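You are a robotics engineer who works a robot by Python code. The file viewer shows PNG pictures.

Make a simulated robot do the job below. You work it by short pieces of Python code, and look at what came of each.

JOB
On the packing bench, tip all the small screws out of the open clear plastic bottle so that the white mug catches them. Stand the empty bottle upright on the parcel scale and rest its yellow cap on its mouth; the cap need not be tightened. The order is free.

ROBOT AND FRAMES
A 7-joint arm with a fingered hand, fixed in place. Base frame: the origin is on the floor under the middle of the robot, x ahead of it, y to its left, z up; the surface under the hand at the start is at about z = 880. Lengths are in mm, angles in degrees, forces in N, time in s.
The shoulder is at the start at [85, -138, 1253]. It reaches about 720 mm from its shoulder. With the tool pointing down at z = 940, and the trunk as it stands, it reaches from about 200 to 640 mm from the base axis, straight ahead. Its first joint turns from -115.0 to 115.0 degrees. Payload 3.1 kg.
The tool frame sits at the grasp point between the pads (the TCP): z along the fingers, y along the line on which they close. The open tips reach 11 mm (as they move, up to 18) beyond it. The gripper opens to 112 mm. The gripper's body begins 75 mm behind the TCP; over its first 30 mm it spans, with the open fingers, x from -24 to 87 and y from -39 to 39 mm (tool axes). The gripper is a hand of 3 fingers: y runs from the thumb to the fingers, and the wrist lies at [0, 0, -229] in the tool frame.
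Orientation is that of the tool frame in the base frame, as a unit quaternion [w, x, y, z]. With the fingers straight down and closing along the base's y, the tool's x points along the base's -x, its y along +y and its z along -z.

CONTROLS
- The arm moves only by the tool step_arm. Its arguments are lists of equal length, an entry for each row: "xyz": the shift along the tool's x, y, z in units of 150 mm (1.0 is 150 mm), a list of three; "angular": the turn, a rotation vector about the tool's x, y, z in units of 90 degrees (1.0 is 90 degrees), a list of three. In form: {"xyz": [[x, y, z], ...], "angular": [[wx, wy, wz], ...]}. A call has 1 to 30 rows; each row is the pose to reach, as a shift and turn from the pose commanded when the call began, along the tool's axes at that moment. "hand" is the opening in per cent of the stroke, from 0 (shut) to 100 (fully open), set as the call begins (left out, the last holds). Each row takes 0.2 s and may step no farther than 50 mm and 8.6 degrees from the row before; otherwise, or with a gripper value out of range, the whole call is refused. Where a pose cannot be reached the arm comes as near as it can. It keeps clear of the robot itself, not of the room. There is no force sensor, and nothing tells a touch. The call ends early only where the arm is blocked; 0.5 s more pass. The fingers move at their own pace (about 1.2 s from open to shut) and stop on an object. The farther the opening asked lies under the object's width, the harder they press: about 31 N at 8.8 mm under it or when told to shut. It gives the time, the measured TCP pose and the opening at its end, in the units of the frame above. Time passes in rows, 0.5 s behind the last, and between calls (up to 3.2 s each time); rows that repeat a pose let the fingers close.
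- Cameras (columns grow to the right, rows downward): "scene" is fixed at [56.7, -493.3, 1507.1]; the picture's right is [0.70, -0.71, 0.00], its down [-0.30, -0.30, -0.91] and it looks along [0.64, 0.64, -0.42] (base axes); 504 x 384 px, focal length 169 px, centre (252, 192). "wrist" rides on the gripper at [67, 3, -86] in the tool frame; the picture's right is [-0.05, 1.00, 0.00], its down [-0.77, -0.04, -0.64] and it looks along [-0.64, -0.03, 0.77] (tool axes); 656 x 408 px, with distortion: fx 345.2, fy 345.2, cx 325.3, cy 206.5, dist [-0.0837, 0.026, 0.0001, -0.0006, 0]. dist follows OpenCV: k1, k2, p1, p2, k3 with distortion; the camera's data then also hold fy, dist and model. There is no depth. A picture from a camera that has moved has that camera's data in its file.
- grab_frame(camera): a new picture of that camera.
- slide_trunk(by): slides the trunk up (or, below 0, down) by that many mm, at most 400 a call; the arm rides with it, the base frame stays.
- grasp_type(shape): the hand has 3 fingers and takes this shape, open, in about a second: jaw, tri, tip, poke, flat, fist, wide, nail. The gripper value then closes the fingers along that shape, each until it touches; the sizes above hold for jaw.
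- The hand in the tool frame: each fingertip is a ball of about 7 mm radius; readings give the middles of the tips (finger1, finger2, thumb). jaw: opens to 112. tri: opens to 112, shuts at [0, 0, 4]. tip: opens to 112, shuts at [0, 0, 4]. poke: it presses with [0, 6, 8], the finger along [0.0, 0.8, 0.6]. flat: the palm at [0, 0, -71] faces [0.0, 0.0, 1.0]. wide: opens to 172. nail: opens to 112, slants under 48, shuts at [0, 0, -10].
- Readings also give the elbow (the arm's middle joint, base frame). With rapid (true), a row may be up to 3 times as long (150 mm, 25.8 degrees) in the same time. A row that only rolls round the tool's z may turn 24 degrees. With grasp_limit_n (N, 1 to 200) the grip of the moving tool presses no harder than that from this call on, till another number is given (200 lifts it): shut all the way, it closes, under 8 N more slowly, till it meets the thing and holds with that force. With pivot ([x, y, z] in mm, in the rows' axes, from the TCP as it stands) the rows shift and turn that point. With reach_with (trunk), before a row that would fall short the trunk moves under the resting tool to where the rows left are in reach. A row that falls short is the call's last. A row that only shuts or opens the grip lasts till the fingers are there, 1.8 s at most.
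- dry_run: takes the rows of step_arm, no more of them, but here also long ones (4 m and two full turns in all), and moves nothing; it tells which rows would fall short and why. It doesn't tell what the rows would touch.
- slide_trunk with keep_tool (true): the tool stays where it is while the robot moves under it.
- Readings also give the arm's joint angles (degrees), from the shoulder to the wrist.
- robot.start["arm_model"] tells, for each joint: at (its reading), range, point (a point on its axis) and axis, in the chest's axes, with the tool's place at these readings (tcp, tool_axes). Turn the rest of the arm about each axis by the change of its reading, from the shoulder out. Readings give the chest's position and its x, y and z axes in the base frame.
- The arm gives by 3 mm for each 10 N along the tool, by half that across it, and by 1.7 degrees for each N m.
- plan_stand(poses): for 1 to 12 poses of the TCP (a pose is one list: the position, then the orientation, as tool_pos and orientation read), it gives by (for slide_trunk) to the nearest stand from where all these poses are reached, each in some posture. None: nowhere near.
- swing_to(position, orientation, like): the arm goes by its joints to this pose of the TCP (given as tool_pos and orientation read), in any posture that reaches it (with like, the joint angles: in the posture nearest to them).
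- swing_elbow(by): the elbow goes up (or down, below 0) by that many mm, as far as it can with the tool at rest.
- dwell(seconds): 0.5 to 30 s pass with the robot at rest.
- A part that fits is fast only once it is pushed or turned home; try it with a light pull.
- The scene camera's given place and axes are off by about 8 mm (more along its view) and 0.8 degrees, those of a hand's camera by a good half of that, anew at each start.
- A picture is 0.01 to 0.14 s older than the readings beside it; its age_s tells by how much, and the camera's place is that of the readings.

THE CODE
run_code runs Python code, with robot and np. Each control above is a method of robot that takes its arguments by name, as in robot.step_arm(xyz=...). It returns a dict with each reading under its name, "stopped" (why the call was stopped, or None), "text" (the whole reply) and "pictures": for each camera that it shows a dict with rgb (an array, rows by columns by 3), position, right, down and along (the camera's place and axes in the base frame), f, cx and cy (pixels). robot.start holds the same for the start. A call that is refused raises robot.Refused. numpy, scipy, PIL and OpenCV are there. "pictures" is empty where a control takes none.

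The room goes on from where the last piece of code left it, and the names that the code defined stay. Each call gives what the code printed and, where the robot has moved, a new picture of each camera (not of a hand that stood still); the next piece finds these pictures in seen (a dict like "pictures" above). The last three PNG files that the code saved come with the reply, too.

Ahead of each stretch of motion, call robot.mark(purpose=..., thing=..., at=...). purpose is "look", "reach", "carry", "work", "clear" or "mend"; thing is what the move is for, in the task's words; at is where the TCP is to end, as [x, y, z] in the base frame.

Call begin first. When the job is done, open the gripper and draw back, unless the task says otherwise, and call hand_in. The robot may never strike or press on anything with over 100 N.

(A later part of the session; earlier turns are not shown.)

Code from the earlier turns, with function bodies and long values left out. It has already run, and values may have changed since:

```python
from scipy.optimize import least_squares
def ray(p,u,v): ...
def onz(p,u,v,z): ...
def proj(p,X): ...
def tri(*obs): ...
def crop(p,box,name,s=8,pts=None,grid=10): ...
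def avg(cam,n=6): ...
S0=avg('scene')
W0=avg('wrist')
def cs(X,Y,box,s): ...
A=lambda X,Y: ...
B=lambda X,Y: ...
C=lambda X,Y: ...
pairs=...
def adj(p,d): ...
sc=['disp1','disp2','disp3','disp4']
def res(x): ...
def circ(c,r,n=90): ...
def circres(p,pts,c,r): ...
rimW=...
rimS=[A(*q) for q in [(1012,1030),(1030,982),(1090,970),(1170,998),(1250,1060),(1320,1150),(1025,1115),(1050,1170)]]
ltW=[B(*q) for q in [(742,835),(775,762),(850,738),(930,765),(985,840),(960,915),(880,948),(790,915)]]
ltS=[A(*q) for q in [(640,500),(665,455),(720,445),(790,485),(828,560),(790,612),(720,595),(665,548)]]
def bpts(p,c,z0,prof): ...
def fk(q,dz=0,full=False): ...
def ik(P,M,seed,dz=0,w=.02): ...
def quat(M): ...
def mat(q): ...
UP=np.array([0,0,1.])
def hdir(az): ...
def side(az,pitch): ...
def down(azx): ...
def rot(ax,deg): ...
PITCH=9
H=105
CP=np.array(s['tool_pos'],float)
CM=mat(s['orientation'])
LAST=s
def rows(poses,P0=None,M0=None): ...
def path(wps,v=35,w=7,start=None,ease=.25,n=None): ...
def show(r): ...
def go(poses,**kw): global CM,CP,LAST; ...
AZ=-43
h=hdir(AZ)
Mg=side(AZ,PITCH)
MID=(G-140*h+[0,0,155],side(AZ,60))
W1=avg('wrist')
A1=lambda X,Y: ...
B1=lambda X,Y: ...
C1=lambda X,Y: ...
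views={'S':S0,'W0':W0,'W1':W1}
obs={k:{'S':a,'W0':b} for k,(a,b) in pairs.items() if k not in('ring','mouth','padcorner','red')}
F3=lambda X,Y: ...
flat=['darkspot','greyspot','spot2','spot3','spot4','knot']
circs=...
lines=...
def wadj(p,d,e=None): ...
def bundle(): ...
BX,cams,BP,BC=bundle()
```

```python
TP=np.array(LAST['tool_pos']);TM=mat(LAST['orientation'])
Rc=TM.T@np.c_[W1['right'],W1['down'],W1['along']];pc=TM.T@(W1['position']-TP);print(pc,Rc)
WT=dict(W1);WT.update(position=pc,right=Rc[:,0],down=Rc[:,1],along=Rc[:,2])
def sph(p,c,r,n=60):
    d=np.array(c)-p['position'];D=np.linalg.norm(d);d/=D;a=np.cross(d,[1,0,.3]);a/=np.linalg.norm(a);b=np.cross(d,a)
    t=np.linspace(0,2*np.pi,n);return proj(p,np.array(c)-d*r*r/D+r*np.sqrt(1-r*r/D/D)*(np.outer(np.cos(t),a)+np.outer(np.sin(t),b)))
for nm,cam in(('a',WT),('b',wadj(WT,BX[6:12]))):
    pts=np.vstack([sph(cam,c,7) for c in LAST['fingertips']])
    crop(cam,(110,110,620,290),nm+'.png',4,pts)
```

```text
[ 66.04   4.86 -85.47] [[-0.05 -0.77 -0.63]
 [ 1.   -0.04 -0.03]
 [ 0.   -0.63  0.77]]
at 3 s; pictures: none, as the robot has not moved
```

View /workdir/runs/start0/a.png

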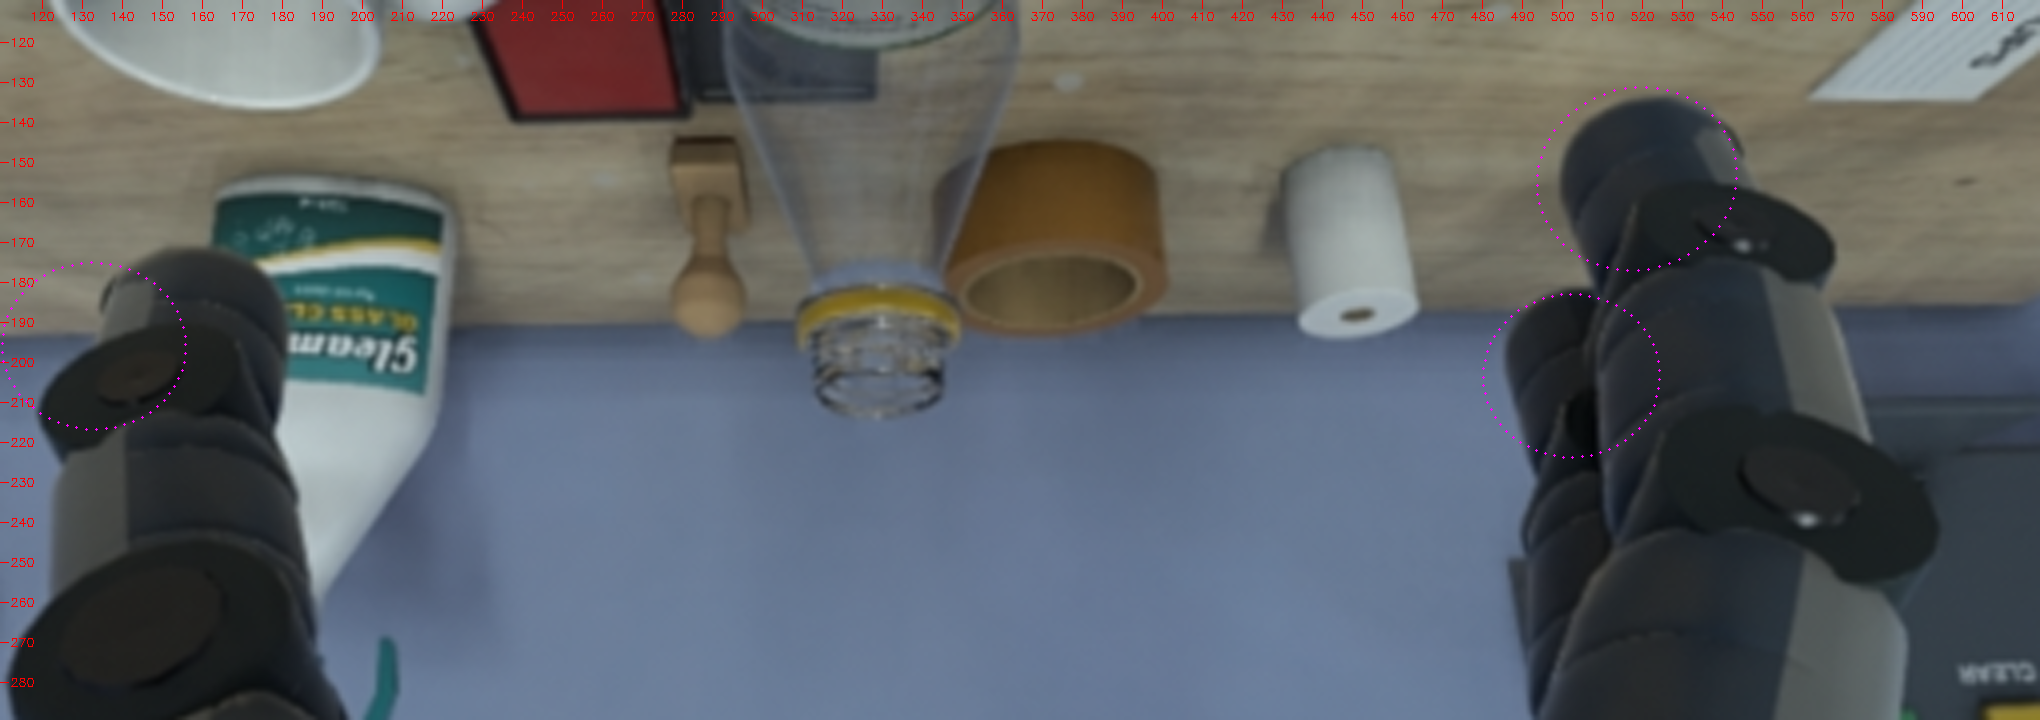

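View /workdir/runs/start0/b.png

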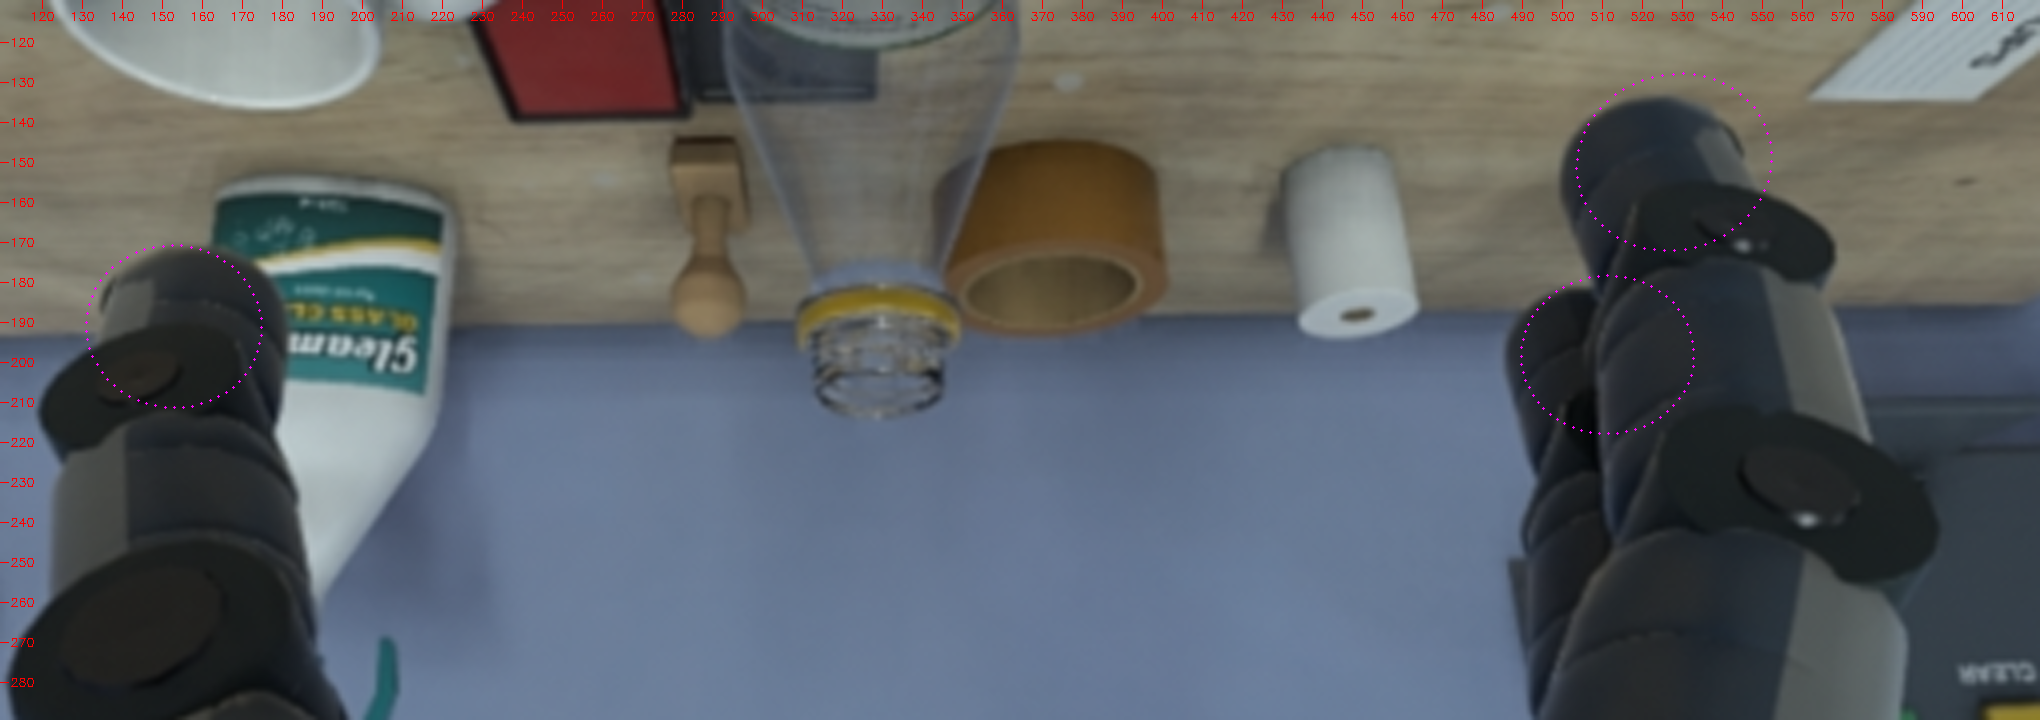

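```python
import inspect
WPRI=np.array([-3.3,.5,-4.5]);WSD=np.array([1.2,1.5,2.])
def bundle(verbose=True):
    names=list(obs);vw=[v for v in views if v!='S'];cn=list(circs)
    X0=np.array([tri(*[(views[v],*uv) for v,uv in obs[k].items()])[0] for k in names])
    n1=14+6*len(vw);n2=n1+3*len(names);n3=n2+4*len(cn)
    def cams(x):
        c={'S':adj(views['S'],x[:6])}
        for i,v in enumerate(vw):c[v]=wadj(views[v],x[6:12],x[14+6*i:20+6*i])
        return c
    def res(x):
        c=cams(x);zt,zs=x[12:14];r=[x[:3]/5,x[3:6]/.5,(x[6:9]-WPRI)/WSD,x[9:12]/.3,[(zt-880)/3]]
        r.append((x[14:n1].reshape(-1,6)/[.6,.6,.6,.12,.12,.12]).ravel())
        for k,P in zip(names,x[n1:n2].reshape(-1,3)):
            for v,uv in obs[k].items(): r.append((proj(c[v],P)[0]-uv)/.4)
            if k in flat:r.append([(P[2]-zt)/.2])
            if k in sc:r.append([(P[2]-zs)/.2])
        for k,cc in zip(cn,x[n2:n3].reshape(-1,4)):
            for v,pts in circs[k][1].items(): r.append(circres(c[v],pts,cc[:3],cc[3])/(1.5 if v=='S' else 1))
        for k,l in zip(lines,x[n3:].reshape(-1,2)):
            for v,pts in lines[k].items(): r.append([(onz(c[v],*uv,zs)@hdir(l[0])-l[1])/(2.5 if v=='S' else 1.2) for uv in pts])
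        return np.concatenate(r)
    o=least_squares(res,np.r_[np.zeros(12),880,906,np.zeros(6*len(vw)),X0.ravel(),np.ravel([circs[k][0] for k in cn]),[-45,755,45,74]],loss='soft_l1')
    x=o.x;sd=np.sqrt(np.diag(np.linalg.inv(o.jac.T@o.jac)))
    print('cost',o.cost,len(o.fun));print('scene',x[:6],'wrist',x[6:12],'sd',sd[6:12]);print('zt zs',x[12:14],sd[12:14]);print(x[14:n1].reshape(-1,6))
    pts=dict(zip(names,x[n1:n2].reshape(-1,3)));cc=dict(zip(cn,x[n2:n3].reshape(-1,4)))
    print('cap',pts['cap'],'T',pts['T']);print(cc,x[n3:])
    return x,cams(x),pts,cc
BX,cams,BP,BC=bundle()
bc=(BC['ltop'][:2]+BC['mouth'][:2])/2;mug=BC['mug'][:3].copy()
prof=[(2,30),(20,32),(65,32),(111,32),(130,31.5),(140,30),(160,23),(185,14.5),(197,16),(211,13)]
crop(cams['W1'],(275,0,405,225),'b.png',6,bpts(cams['W1'],bc,880,prof))
G=np.r_[bc,880+H]+1.0*h
p2=path([(G-85*h+[0,0,30],side(AZ,22)),(G-42*h+[0,0,3],side(AZ,PITCH+1)),(G,Mg)],v=25,w=7)
print(G,len(p2),robot.dry_run(**rows(p2))['text'])
q=np.array(LAST['joint angles'])
for P,M in p2:
    q,e=ik(P,M,q,0,.05);print(P,q,round(e,1),'camlow',round((P+M@[90,0,-95])[2]))
```

```text
cost 26.202939991853633 201
scene [-3.18  1.15  0.    0.07  0.36 -0.15] wrist [-3.9   1.39 -5.02 -0.07 -0.07  0.03] sd [1.25 1.49 1.75 0.19 0.21 0.19]
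zt zs [879.04 902.23] [2.58 3.33]
[[ 0.18 -0.13 -0.04 -0.04  0.03 -0.01]
 [-0.14  0.12  0.08 -0.01 -0.05  0.01]]
cap [ 363.05 -332.53  890.73] T [ 434.96 -270.6   905.09]
{'mug': array([ 409.38, -618.52,  973.07,   38.08]), 'ltop': array([ 496.7 , -474.97,  990.83,   31.87]), 'mouth': array([ 496.25, -474.04, 1091.71,   12.11])} [-45.64 760.16  44.64  75.04]
[ 497.21 -475.19  985.  ] 13 every row is in reach
fingertips at the last pose, as now bent (base frame): [[542.0, -430.0, 974.0], [544.0, -433.0, 994.0], [457.0, -522.0, 984.0]]
[ 396.74 -375.86 1136.32] [ 66.56 -26.19  14.54 128.   -11.32   6.69 -76.48] 0.0 camlow 1171
[ 397.43 -377.16 1125.31] [ 60.44 -16.79  15.37 132.96 -11.1   -2.17 -79.43] 0.1 camlow 1154
[ 399.66 -380.2  1107.18] [ 57.55 -11.98  19.83 137.84  -5.83 -16.4  -86.38] 0.0 camlow 1125
[ 404.44 -385.72 1084.51] [ 57.56 -11.68  28.76 140.73  -3.65 -34.58 -89.  ] 0.0 camlow 1088
[ 411.33 -393.04 1062.65] [ 57.99 -12.13  39.97 140.15  -2.89 -51.72 -89.95] 0.0 camlow 1051
[ 420.02 -401.96 1042.07] [ 58.4  -12.6   51.85 136.15  -2.62 -66.21 -90.38] 0.0 camlow 1016
[ 430.18 -412.27 1022.96] [ 58.64 -12.88  63.32 129.12  -2.59 -77.36 -90.57] 0.0 camlow 982
[ 441.54 -423.54 1006.15] [ 58.67 -12.87  73.76 119.66  -2.68 -85.09 -90.61] 0.0 camlow 951
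[ 456.03 -436.91  992.66] [ 58.32 -12.5   82.63 108.14  -2.76 -88.64 -90.48] 0.0 camlow 925
[ 472.89 -452.51  986.93] [ 57.74 -11.87  86.36  99.05  -2.85 -85.74 -90.23] 0.0 camlow 914
[ 486.38 -465.09  985.4 ] [ 57.26 -11.33  87.62  93.2   -2.92 -81.66 -90.  ] 0.0 camlow 912
[ 494.5  -472.66  985.03] [ 56.96 -11.    88.26  89.74  -2.98 -78.97 -89.85] 0.0 camlow 911
[ 497.21 -475.19  985.  ] [ 56.85 -10.89  88.45  88.61  -3.   -78.03 -89.8 ] 0.0 camlow 911
at 3 s; pictures: scene, wrist, b.png
```

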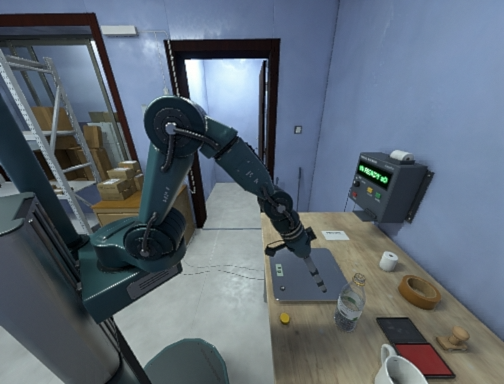

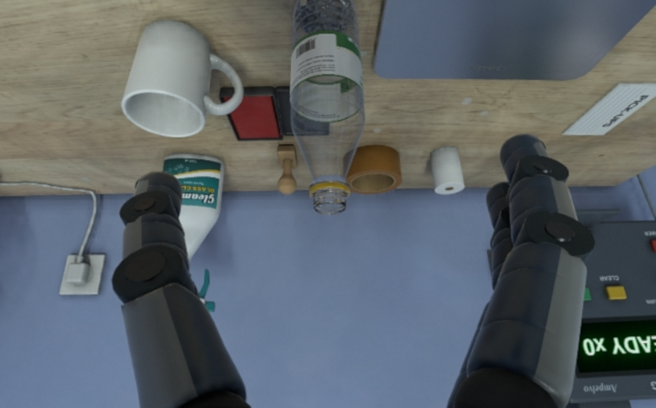

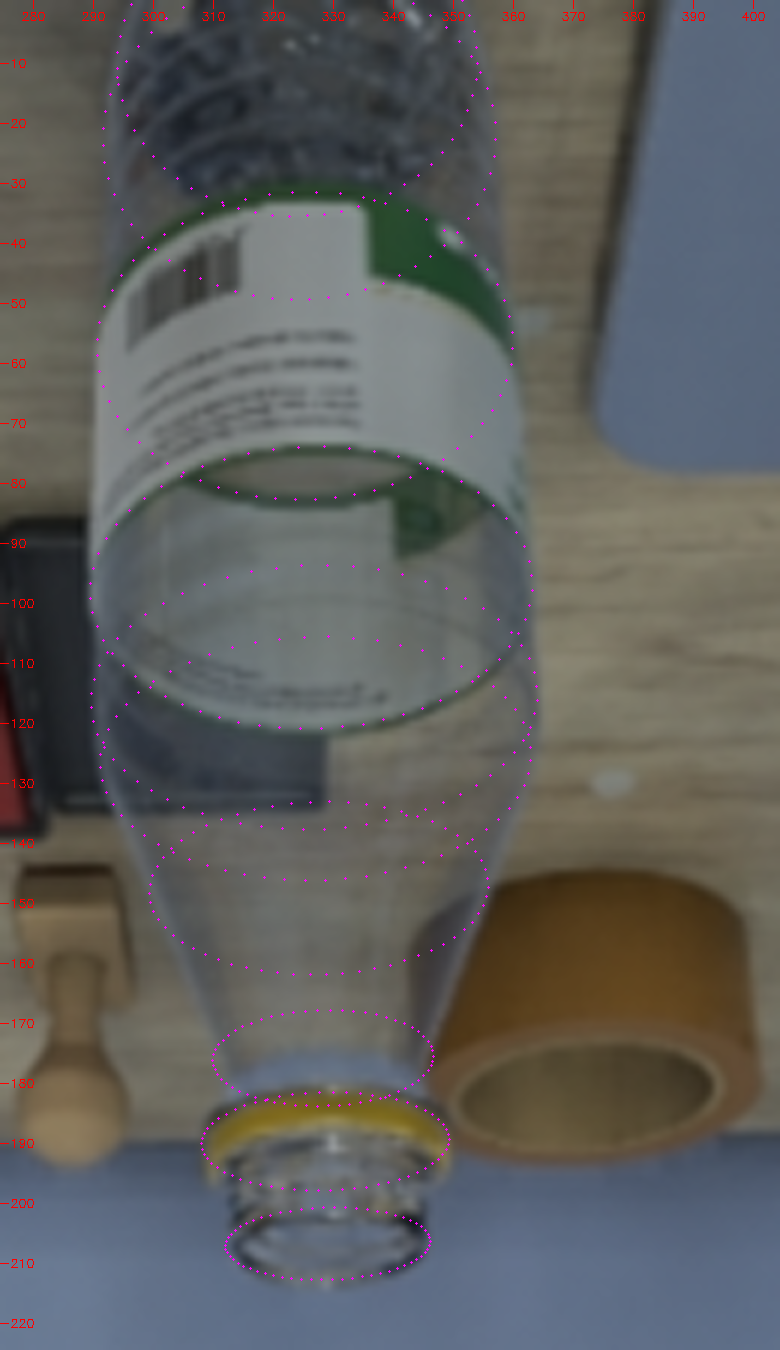

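```python
robot.mark(purpose='reach',thing='clear plastic bottle',at=G.tolist())
r=go(p2)
W2=avg('wrist');S2=avg('scene')
crop(wadj(W2,BX[6:12]),(0,0,656,408),'a.png',3,np.vstack([bpts(wadj(W2,BX[6:12]),bc,880,prof[3:]),proj(wadj(W2,BX[6:12]),circ(mug,38))]),grid=50)
crop(S2,(230,235,440,384),'b.png',7)
```

```text
{'t': 6.1, 'stopped': None, 'tool_pos': [499.5, -473.2, 985.1], 'orientation': [0.601, 0.279, 0.71, -0.239], 'grip_width': 112.1, 'fingertips': [[9.9, 61.7, 5.0], [-9.7, 62.0, 5.1], [-0.1, -63.0, 4.3]], 'joint angles': [46.3, 4.6, 87.7, 90.2, -7.8, -78.6, -90.0], 'chest position': [1.7, -0.1, 1273.2]}
err [2.29 1.99 0.1 ] [ 0.11  0.46 -0.1 ]
at 6 s; pictures: scene, wrist, a.png, b.png
```

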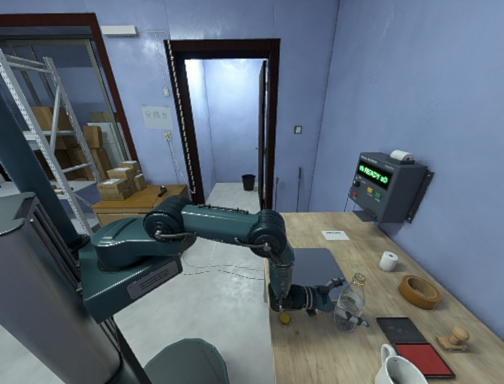

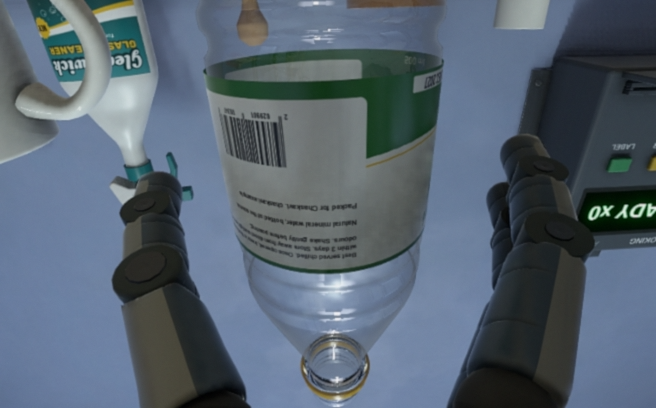

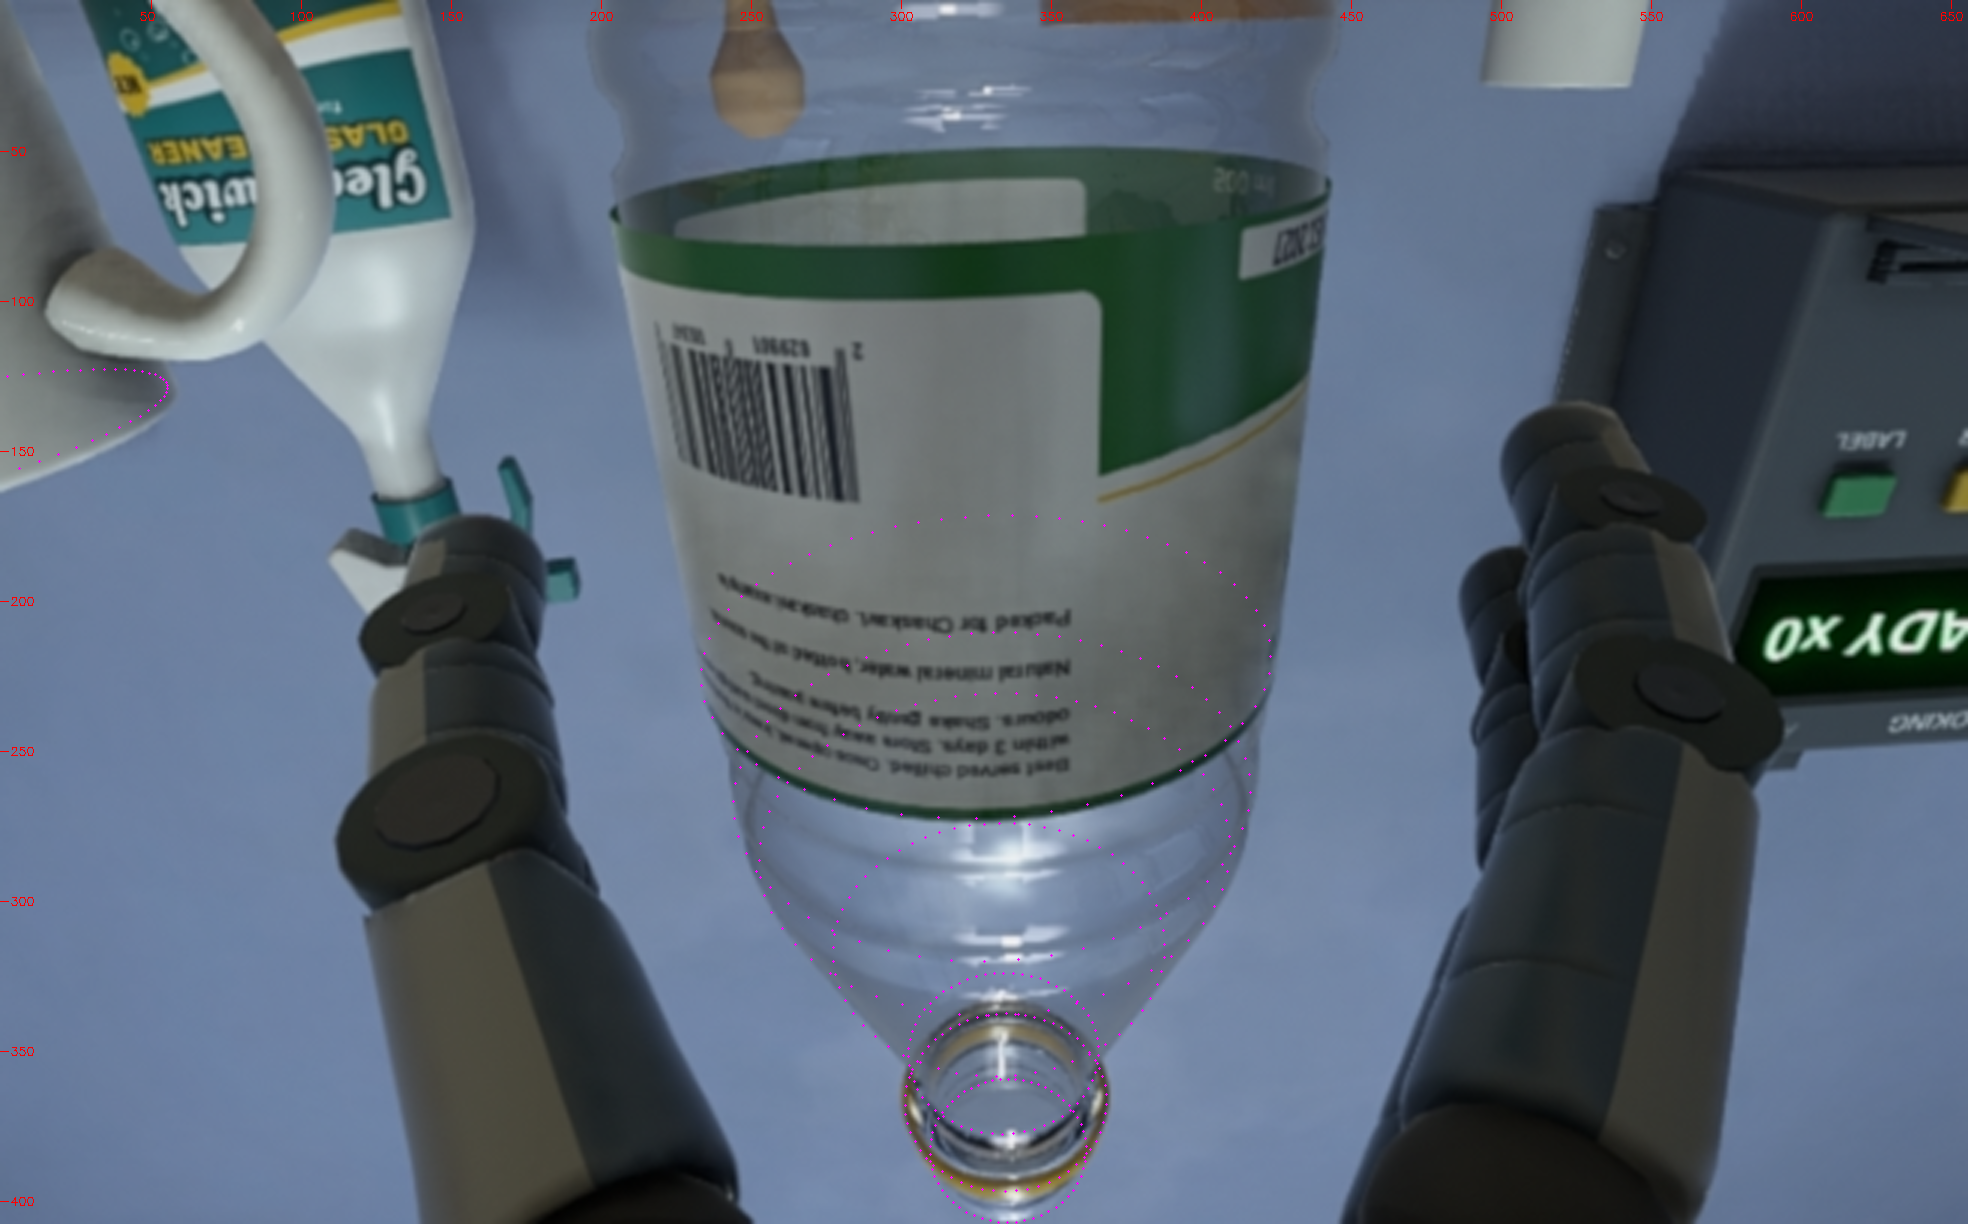

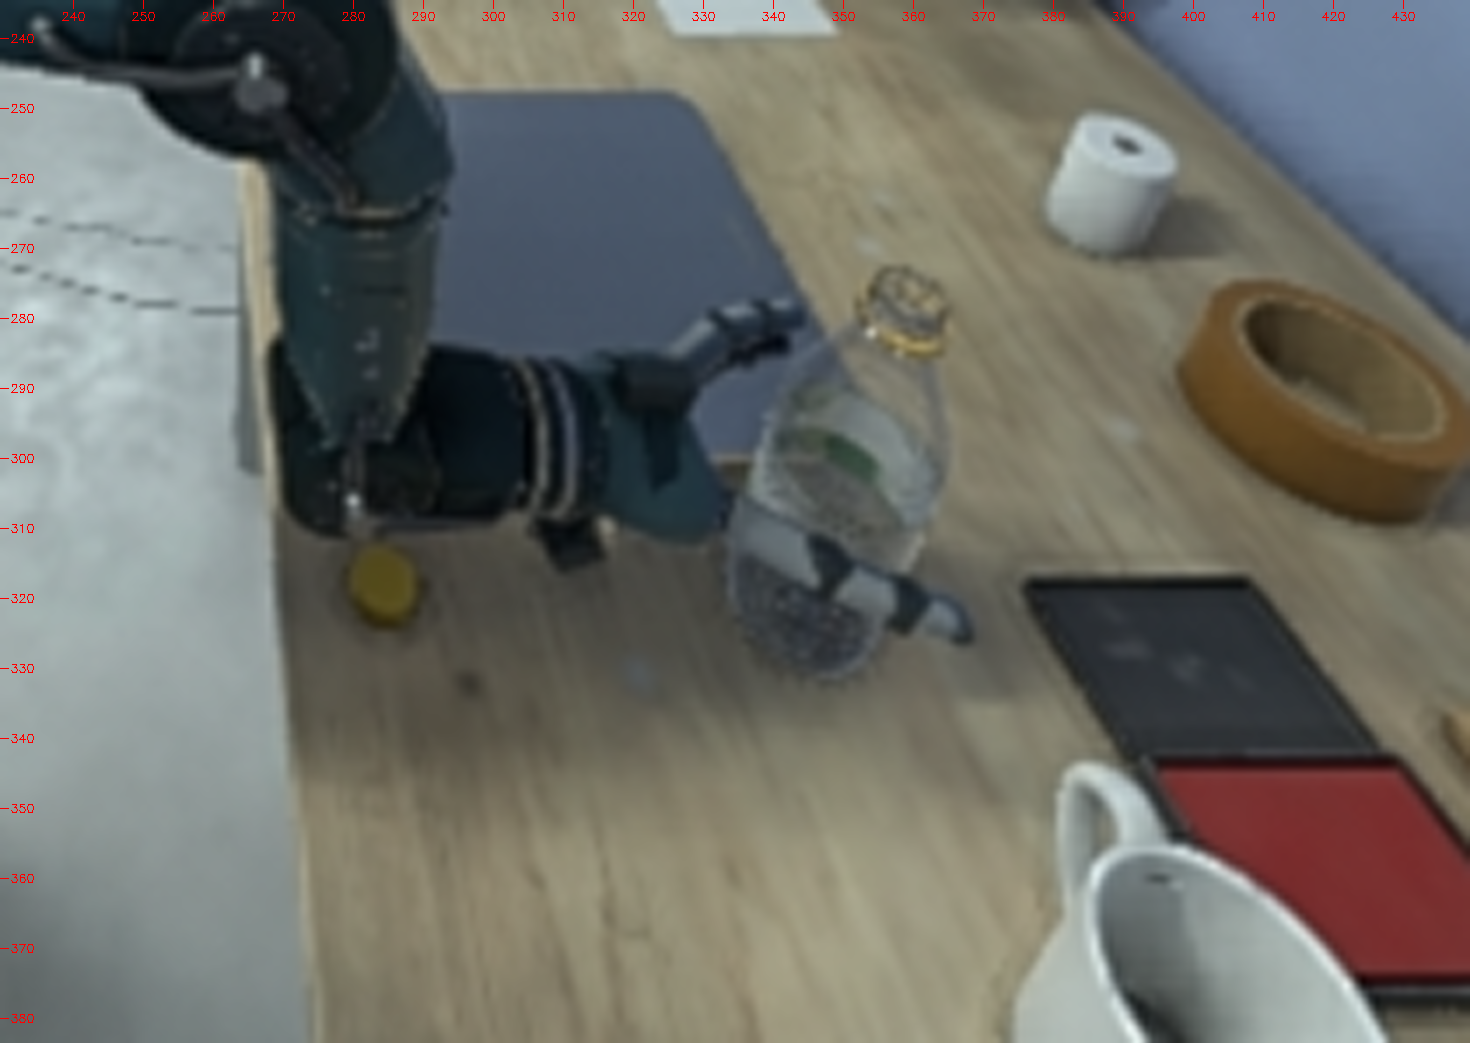

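```python
r=robot.grab_frame(camera='wrist');show(r);print(r['text'][:600])
print(W2['position'], 'pred from cmd', CP+CM@[67,3,-86], 'from read', np.array(LAST['tool_pos'])+mat(LAST['orientation'])@[67,3,-86])
print(W1['position'], 'pred from cmd', MID[0]+MID[1]@[67,3,-86], 'from read', TP+TM@[67,3,-86])
Wc=wadj(W2,BX[6:12])
lt=[F3(*q) for q in[(724,730),(780,777),(880,810),(980,821),(1100,807),(1200,768),(1262,712)]]
lb=[F3(*q) for q in[(612,216),(700,236),(900,244),(1100,235),(1250,215),(1330,186),(1250,160),(1050,147),(850,157),(700,178)]]
def pixres(p,pts,c,r):
    uv=proj(p,circ(c,r,1440));return np.array([np.min(np.linalg.norm(uv-q,axis=1)) for q in pts])
def segres(p,pts,c,r):
    uv=proj(p,circ(c,r,360));a=uv;b=np.roll(uv,-1,0);out=[]
    for q in pts:
        i=np.argmin(np.linalg.norm((a+b)/2-q,axis=1));d=b[i]-a[i];e=q-a[i];out.append((d[0]*e[1]-d[1]*e[0])/np.linalg.norm(d))
    return np.array(out)
o=least_squares(lambda x:np.r_[segres(Wc,lt,[x[0],x[1],x[2]],31.9),segres(Wc,lb,[x[0],x[1],x[3]],31.9)],[*bc,991,945],diff_step=1e-4);print(o.x,o.fun)
print('bottle in tool',mat(LAST['orientation']).T@(np.r_[o.x[:2],985]-LAST['tool_pos']))
```

```text
{'t': None, 'stopped': None, 'tool_pos': None, 'orientation': None, 'grip_width': None, 'fingertips': None, 'joint angles': None, 'chest position': None}
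taken
[ 430.2 -403.6  931.7] pred from cmd [ 429.47 -407.91  932.28] from read [ 431.46 -405.7   933.06]
[ 325.2 -303.6 1180.4] pred from cmd [ 324.77 -304.43 1180.98] from read [ 323.13 -304.23 1180.39]
[ 496.75 -473.77  991.21  942.43] [-0.39 -0.06  0.7   0.1  -0.15 -0.34 -0.38 -0.4   1.71  0.5  -0.19 -0.06 -0.02  1.97  0.77  0.37 -0.14]
bottle in tool [ 0.37 -2.3  -1.58]
at 6 s; pictures: none, as the robot has not moved
```

```python
G2=CP+CM@[0,-2,0]
robot.mark(purpose='reach',thing='clear plastic bottle',at=G2.tolist())
r=go([(G2,CM)]*5,hand=0,grasp_limit_n=20)
W3=avg('wrist',3);S3=avg('scene',3)
crop(S3,(230,235,440,384),'b.png',7)
```

```text
{'t': 7.5, 'stopped': None, 'tool_pos': [496.1, -473.5, 984.0], 'orientation': [0.601, 0.279, 0.71, -0.239], 'grip_width': 83.6, 'fingertips': [[10.4, 46.5, 5.4], [-9.2, 46.3, 4.4], [-0.7, -48.6, 4.1]], 'joint angles': [46.5, 4.7, 87.7, 90.2, -8.1, -78.6, -90.0], 'chest position': [1.7, -0.1, 1273.2]}
err [ 0.26  3.15 -1.  ] [ 0.11  0.46 -0.1 ]
at 8 s; pictures: scene, wrist, b.png
```

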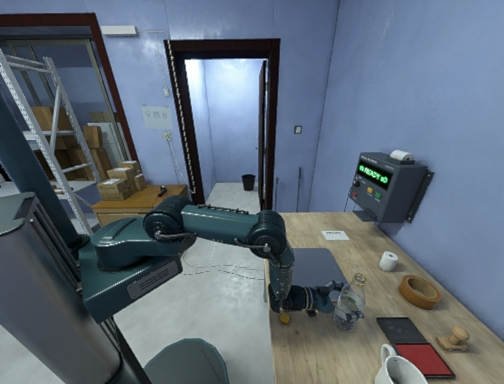

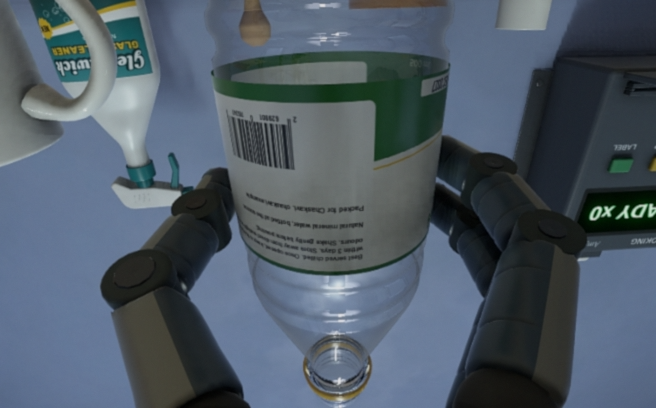

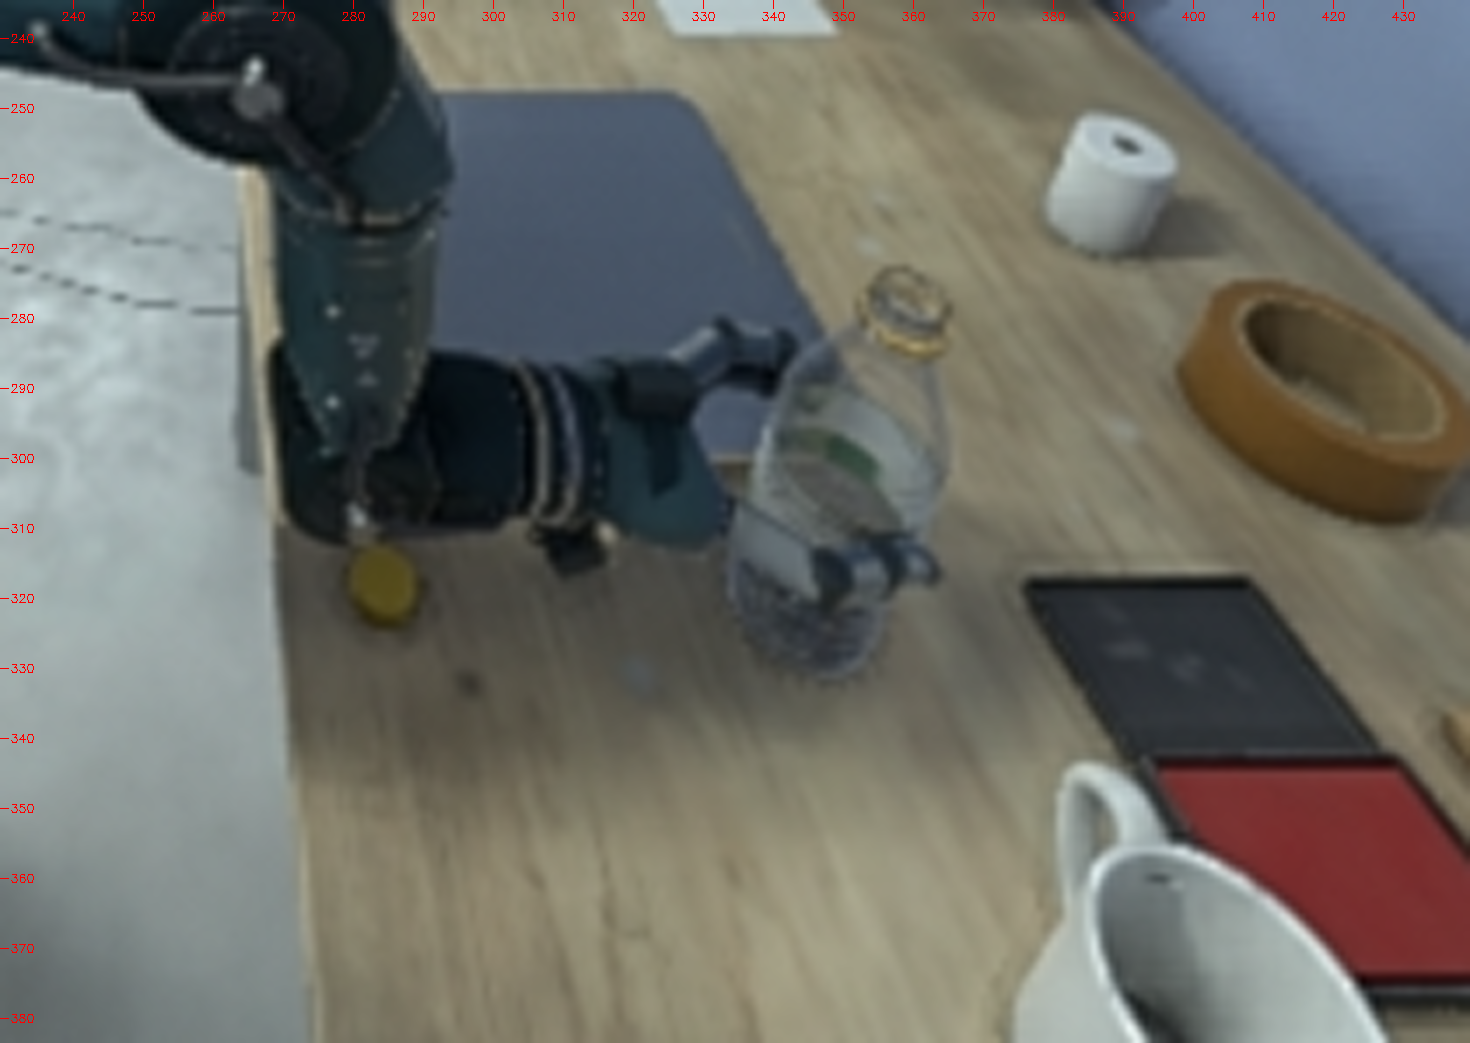

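```python
t=robot.dry_run(**rows([(CP,CM)]))['text'];print(t,CP)
W3=avg('wrist',4)
WT=dict(W3);WT.update(position=np.array([66.8,3.7,-86.4]),right=Rc[:,0],down=Rc[:,1],along=Rc[:,2])
WTc=wadj(WT,BX[6:12])
OFF=np.array([1.2,2.2,-.4])   # reading minus my commanded pose
TPn=CP+OFF;TMn=mat(LAST['orientation'])
mouth_t=TMn.T@(np.r_[496.7,-474.2,1091.5]-TPn);axis_t=TMn.T@UP;print(mouth_t,axis_t)
sprof=np.array([(0,13),(10,13.5),(12,16.5),(18,16.5),(26,14.5),(51,23),(71,30),(81,32),(101,32),(150,32),(205,32),(211.5,29)])
def bottle_t(m,a,n=48,ss=None):
    b=np.cross(a,[0,1,0]);b/=np.linalg.norm(b);c=np.cross(a,b);t=np.linspace(0,2*np.pi,n,endpoint=False)
    ss=np.arange(0,212,3.) if ss is None else ss
    return np.vstack([m-a*s_+np.interp(s_,*sprof.T)*(np.outer(np.cos(t),b)+np.outer(np.sin(t),c)) for s_ in ss])
crop(WTc,(100,0,600,408),'a.png',3,proj(WTc,bottle_t(mouth_t,axis_t,60,[0,15,71,100.5,149])),grid=50)
def box(lo,hi,n=5): return np.array(np.meshgrid(*[np.linspace(a,b,n) for a,b in zip(lo,hi)])).reshape(3,-1).T
hand_t=np.vstack([box([-14,-75,-75],[14,-30,14]),box([-24,30,-75],[24,72,14]),box([45,-22,-115],[92,28,-62]),box([-45,-45,-280],[45,45,-75])])
hd=hdir(38)
mugpts=np.vstack([circ([mug[0],mug[1],z],r,72) for z in(973,965,950,930) for r in(36,40.5)]+[np.array([mug[0],mug[1],933])+hd*(44+33*np.sin(a))+UP*33*np.cos(a)+np.cross(hd,UP)*w for a in np.linspace(0,np.pi,20) for w in(-7,0,7)])
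from scipy.spatial import cKDTree
KD=cKDTree(mugpts);bt=bottle_t(mouth_t,axis_t)
dpour=hdir(AZ-90);M0=CM.copy()
def pourpose(th,u,w):
    M=rot(h,th)@M0;return (mug+dpour*u+UP*w-M@mouth_t-OFF,M)
def clear(P,M):
    b=P+OFF+bt@M.T;hh=P+OFF+hand_t@M.T;al=np.vstack([b,hh]);ons=(al@hdir(44.6)>70)&(al@hdir(-45.6)>460)
    return round(KD.query(b)[0].min()),round(KD.query(hh)[0].min()),round(al[:,2].min()-880),round(al[ons,2].min()-903) if ons.any() else None
TH=[80,90,100,110,120,135,150,165,175];U=[-12,-10,-9,-8,-7,-5,-3,-1,0];Wd=[48,36,27,19,12,4,-3,-8,-10]
for a in zip(TH,U,Wd): print(a,pourpose(*a)[0],clear(*pourpose(*a)))
p3=path([(CP+[0,0,28],M0),(CP+18*h+10*dpour+[0,0,48],rot(h,28)@M0),(pourpose(80,-12,48)[0]-10*dpour+[0,0,18],rot(h,58)@M0),pourpose(80,-12,48)],v=20,w=7,ease=.2)
for P,M in p3:print(P,round(np.degrees(np.arccos((M@axis_t)[2]))),clear(P,M))
print(robot.dry_run(**rows(p3+[pourpose(*a) for a in zip(TH[1:],U[1:],Wd[1:])]))['text'])
```

```text
every row is in reach
fingertips at the last pose, as now bent (base frame): [[522.0, -452.0, 974.0], [524.0, -454.0, 994.0], [471.0, -507.0, 984.0]] [ 495.84 -476.65  985.  ]
[-105.39   -0.48  -17.9 ] [-0.99 -0.   -0.16]
(80, -12, 48) [ 489.08 -535.71 1003.38] (23, 16, 46, 53)
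(90, -10, 36) [ 488.77 -536.05 1009.95] (19, 27, 55, 75)
(100, -9, 27) [ 486.92 -538.03 1019.5 ] (15, 37, 61, 102)
(110, -8, 19) [ 482.9  -542.35 1029.48] (11, 46, 70, 131)
(120, -7, 12) [ 476.79 -548.89 1039.33] (9, 53, 76, None)
(135, -5, 4) [ 463.78 -562.85 1053.39] (8, 52, 79, None)
(150, -3, -3) [ 447.26 -580.56 1063.28] (11, 51, 84, None)
(165, -1, -8) [ 428.28 -600.91 1068.84] (15, 49, 82, None)
(175, 0, -10) [ 415.08 -615.08 1070.  ] (19, 48, 82, None)
[ 495.84 -476.65  987.8 ] 0 (65, 38, 4, 59)
[ 495.84 -476.65  996.18] 0 (65, 42, 12, 67)
[ 495.84 -476.65 1010.16] 0 (65, 50, 26, 81)
[ 497.38 -479.73 1023.07] 5 (69, 54, 37, 98)
[ 499.28 -484.14 1027.99] 12 (74, 50, 41, 109)
[ 500.88 -488.73 1031.01] 18 (79, 46, 43, 37)
[ 501.99 -493.64 1032.73] 25 (82, 42, 46, 42)
[ 502.05 -499.5  1032.77] 32 (81, 38, 49, 46)
[ 501.1  -507.34 1031.15] 38 (77, 33, 51, 49)
[ 499.55 -515.82 1028.4 ] 45 (70, 27, 54, 55)
[ 497.7  -523.38 1024.98] 52 (62, 20, 57, 58)
[ 495.89 -528.42 1021.36] 58 (53, 14, 61, 61)
[ 494.08 -531.59 1017.08] 65 (45, 11, 62, 60)
[ 492.07 -534.12 1011.76] 71 (36, 11, 55, 58)
[ 490.44 -535.33 1007.23] 76 (29, 13, 50, 54)
[ 489.43 -535.67 1004.36] 79 (25, 15, 47, 53)
[ 489.08 -535.71 1003.38] 80 (23, 16, 46, 53)
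every row is in reach
fingertips at the last pose, as now bent (base frame): [[395.0, -641.0, 1084.0], [397.0, -643.0, 1064.0], [445.0, -587.0, 1067.0]]
at 8 s; pictures: scene, wrist, a.png
```

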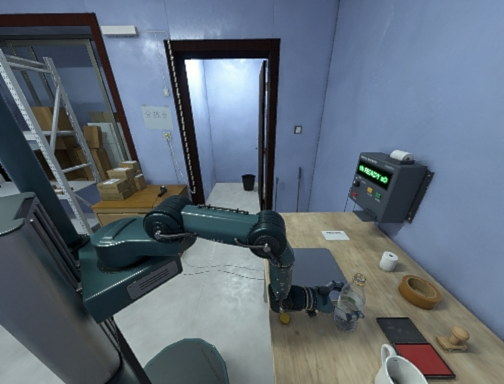

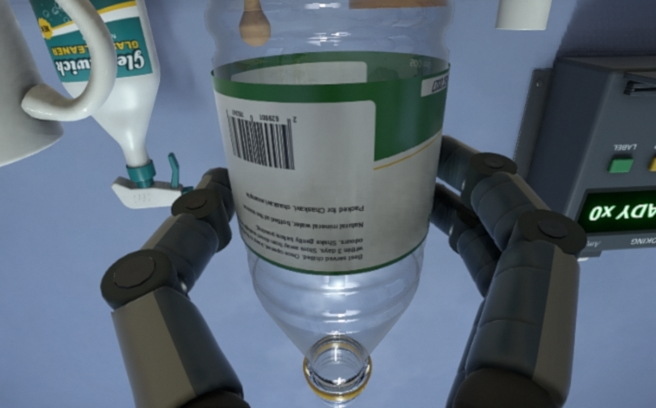

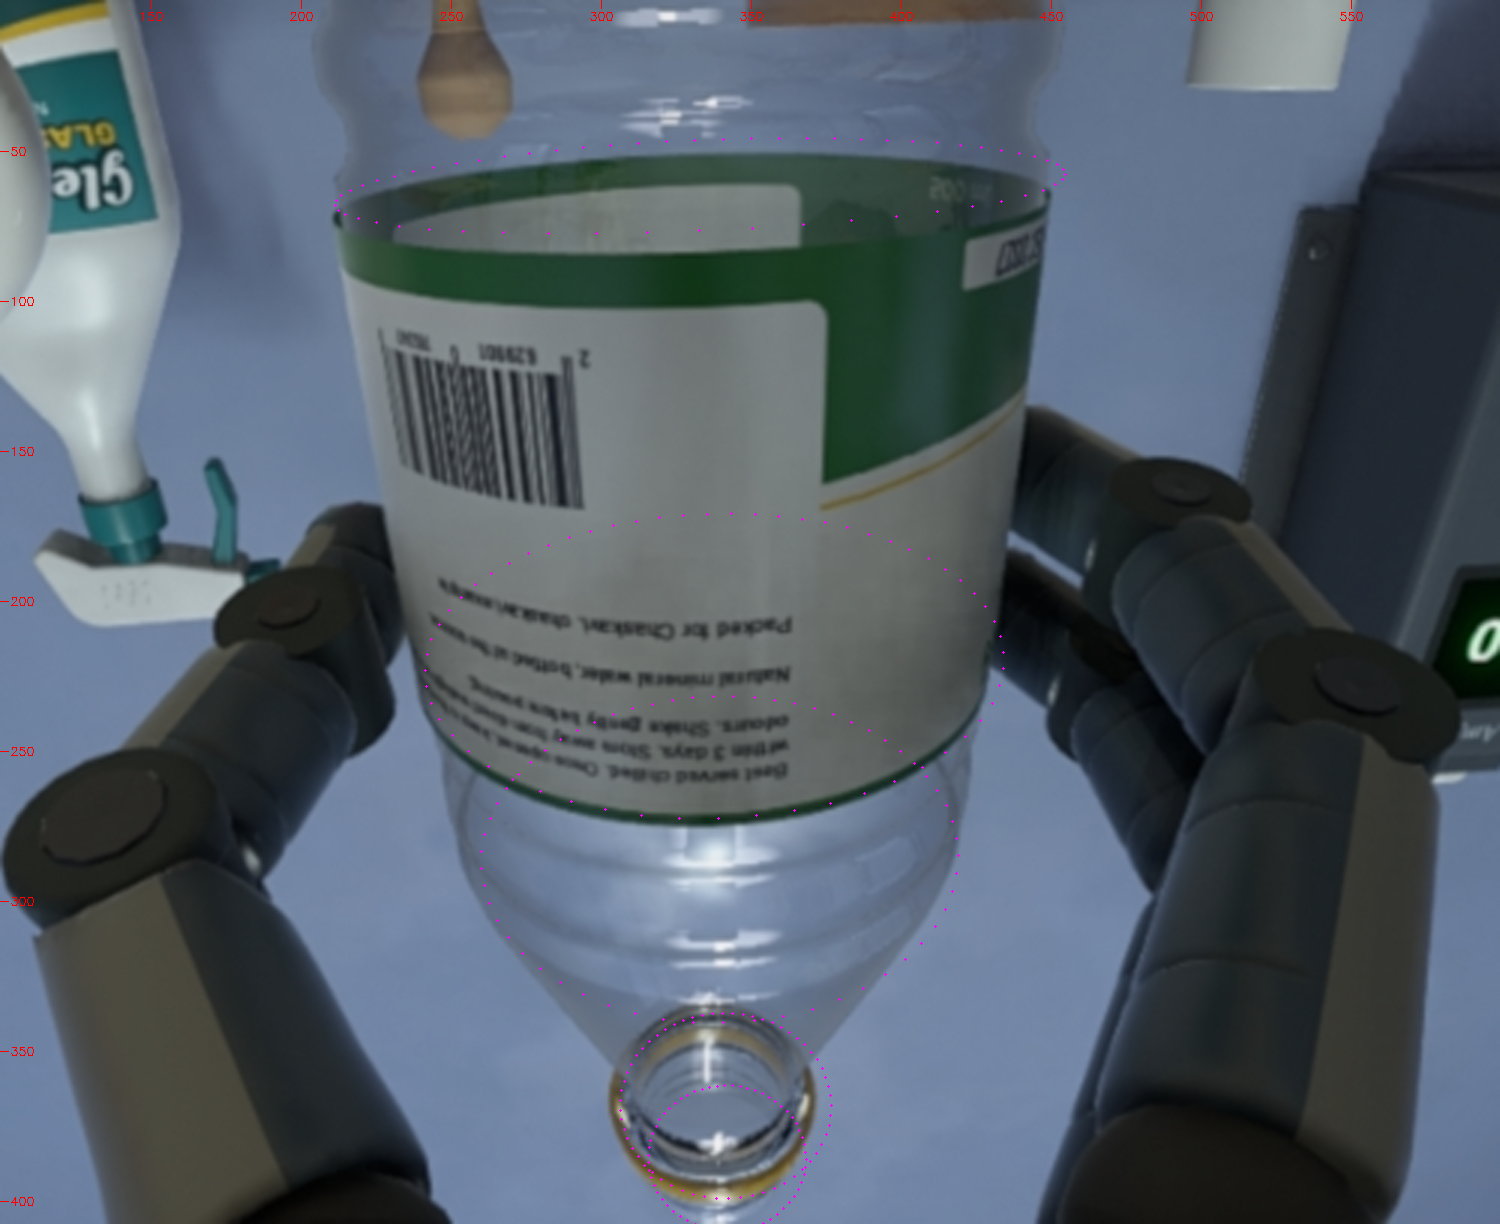

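```python
mouth_t=mouth_t+[0,-1,0]
p3=path([(CP+[0,0,28],M0),(CP+18*h+10*dpour+[0,0,48],rot(h,28)@M0),(pourpose(80,-13,50)[0]-15*dpour+[0,0,21],rot(h,58)@M0),pourpose(80,-13,50)],v=18,w=6,ease=.2)
print(len(p3),min(clear(P,M)[1] for P,M in p3))
robot.mark(purpose='carry',thing='bottle of screws, to the white mug',at=p3[-1][0].tolist())
r=go(p3)
W4=avg('wrist',4);S4=avg('scene',4)
Wc=wadj(W4,BX[6:12])
crop(Wc,(100,0,600,408),'a.png',3,np.vstack([proj(WTc,bottle_t(mouth_t,axis_t,60,[0,15,100.5,149])),proj(Wc,circ(mug,38))]),grid=50)
crop(S4,(270,255,470,384),'b.png',7)
```

```text
19 15
{'t': 12.7, 'stopped': None, 'tool_pos': [489.9, -533.6, 1004.9], 'orientation': [0.64, 0.602, 0.39, 0.274], 'grip_width': 52.1, 'fingertips': [[10.3, 32.3, 4.1], [-9.6, 31.1, 4.1], [-0.7, -34.2, 2.9]], 'joint angles': [58.0, 1.9, 94.5, 68.5, -27.2, -73.1, -2.2], 'chest position': [1.0, -2.6, 1273.1]}
err [ 0.01  1.25 -1.47] [0.19 0.06 0.24]
at 14 s; pictures: scene, wrist, a.png, b.png
```

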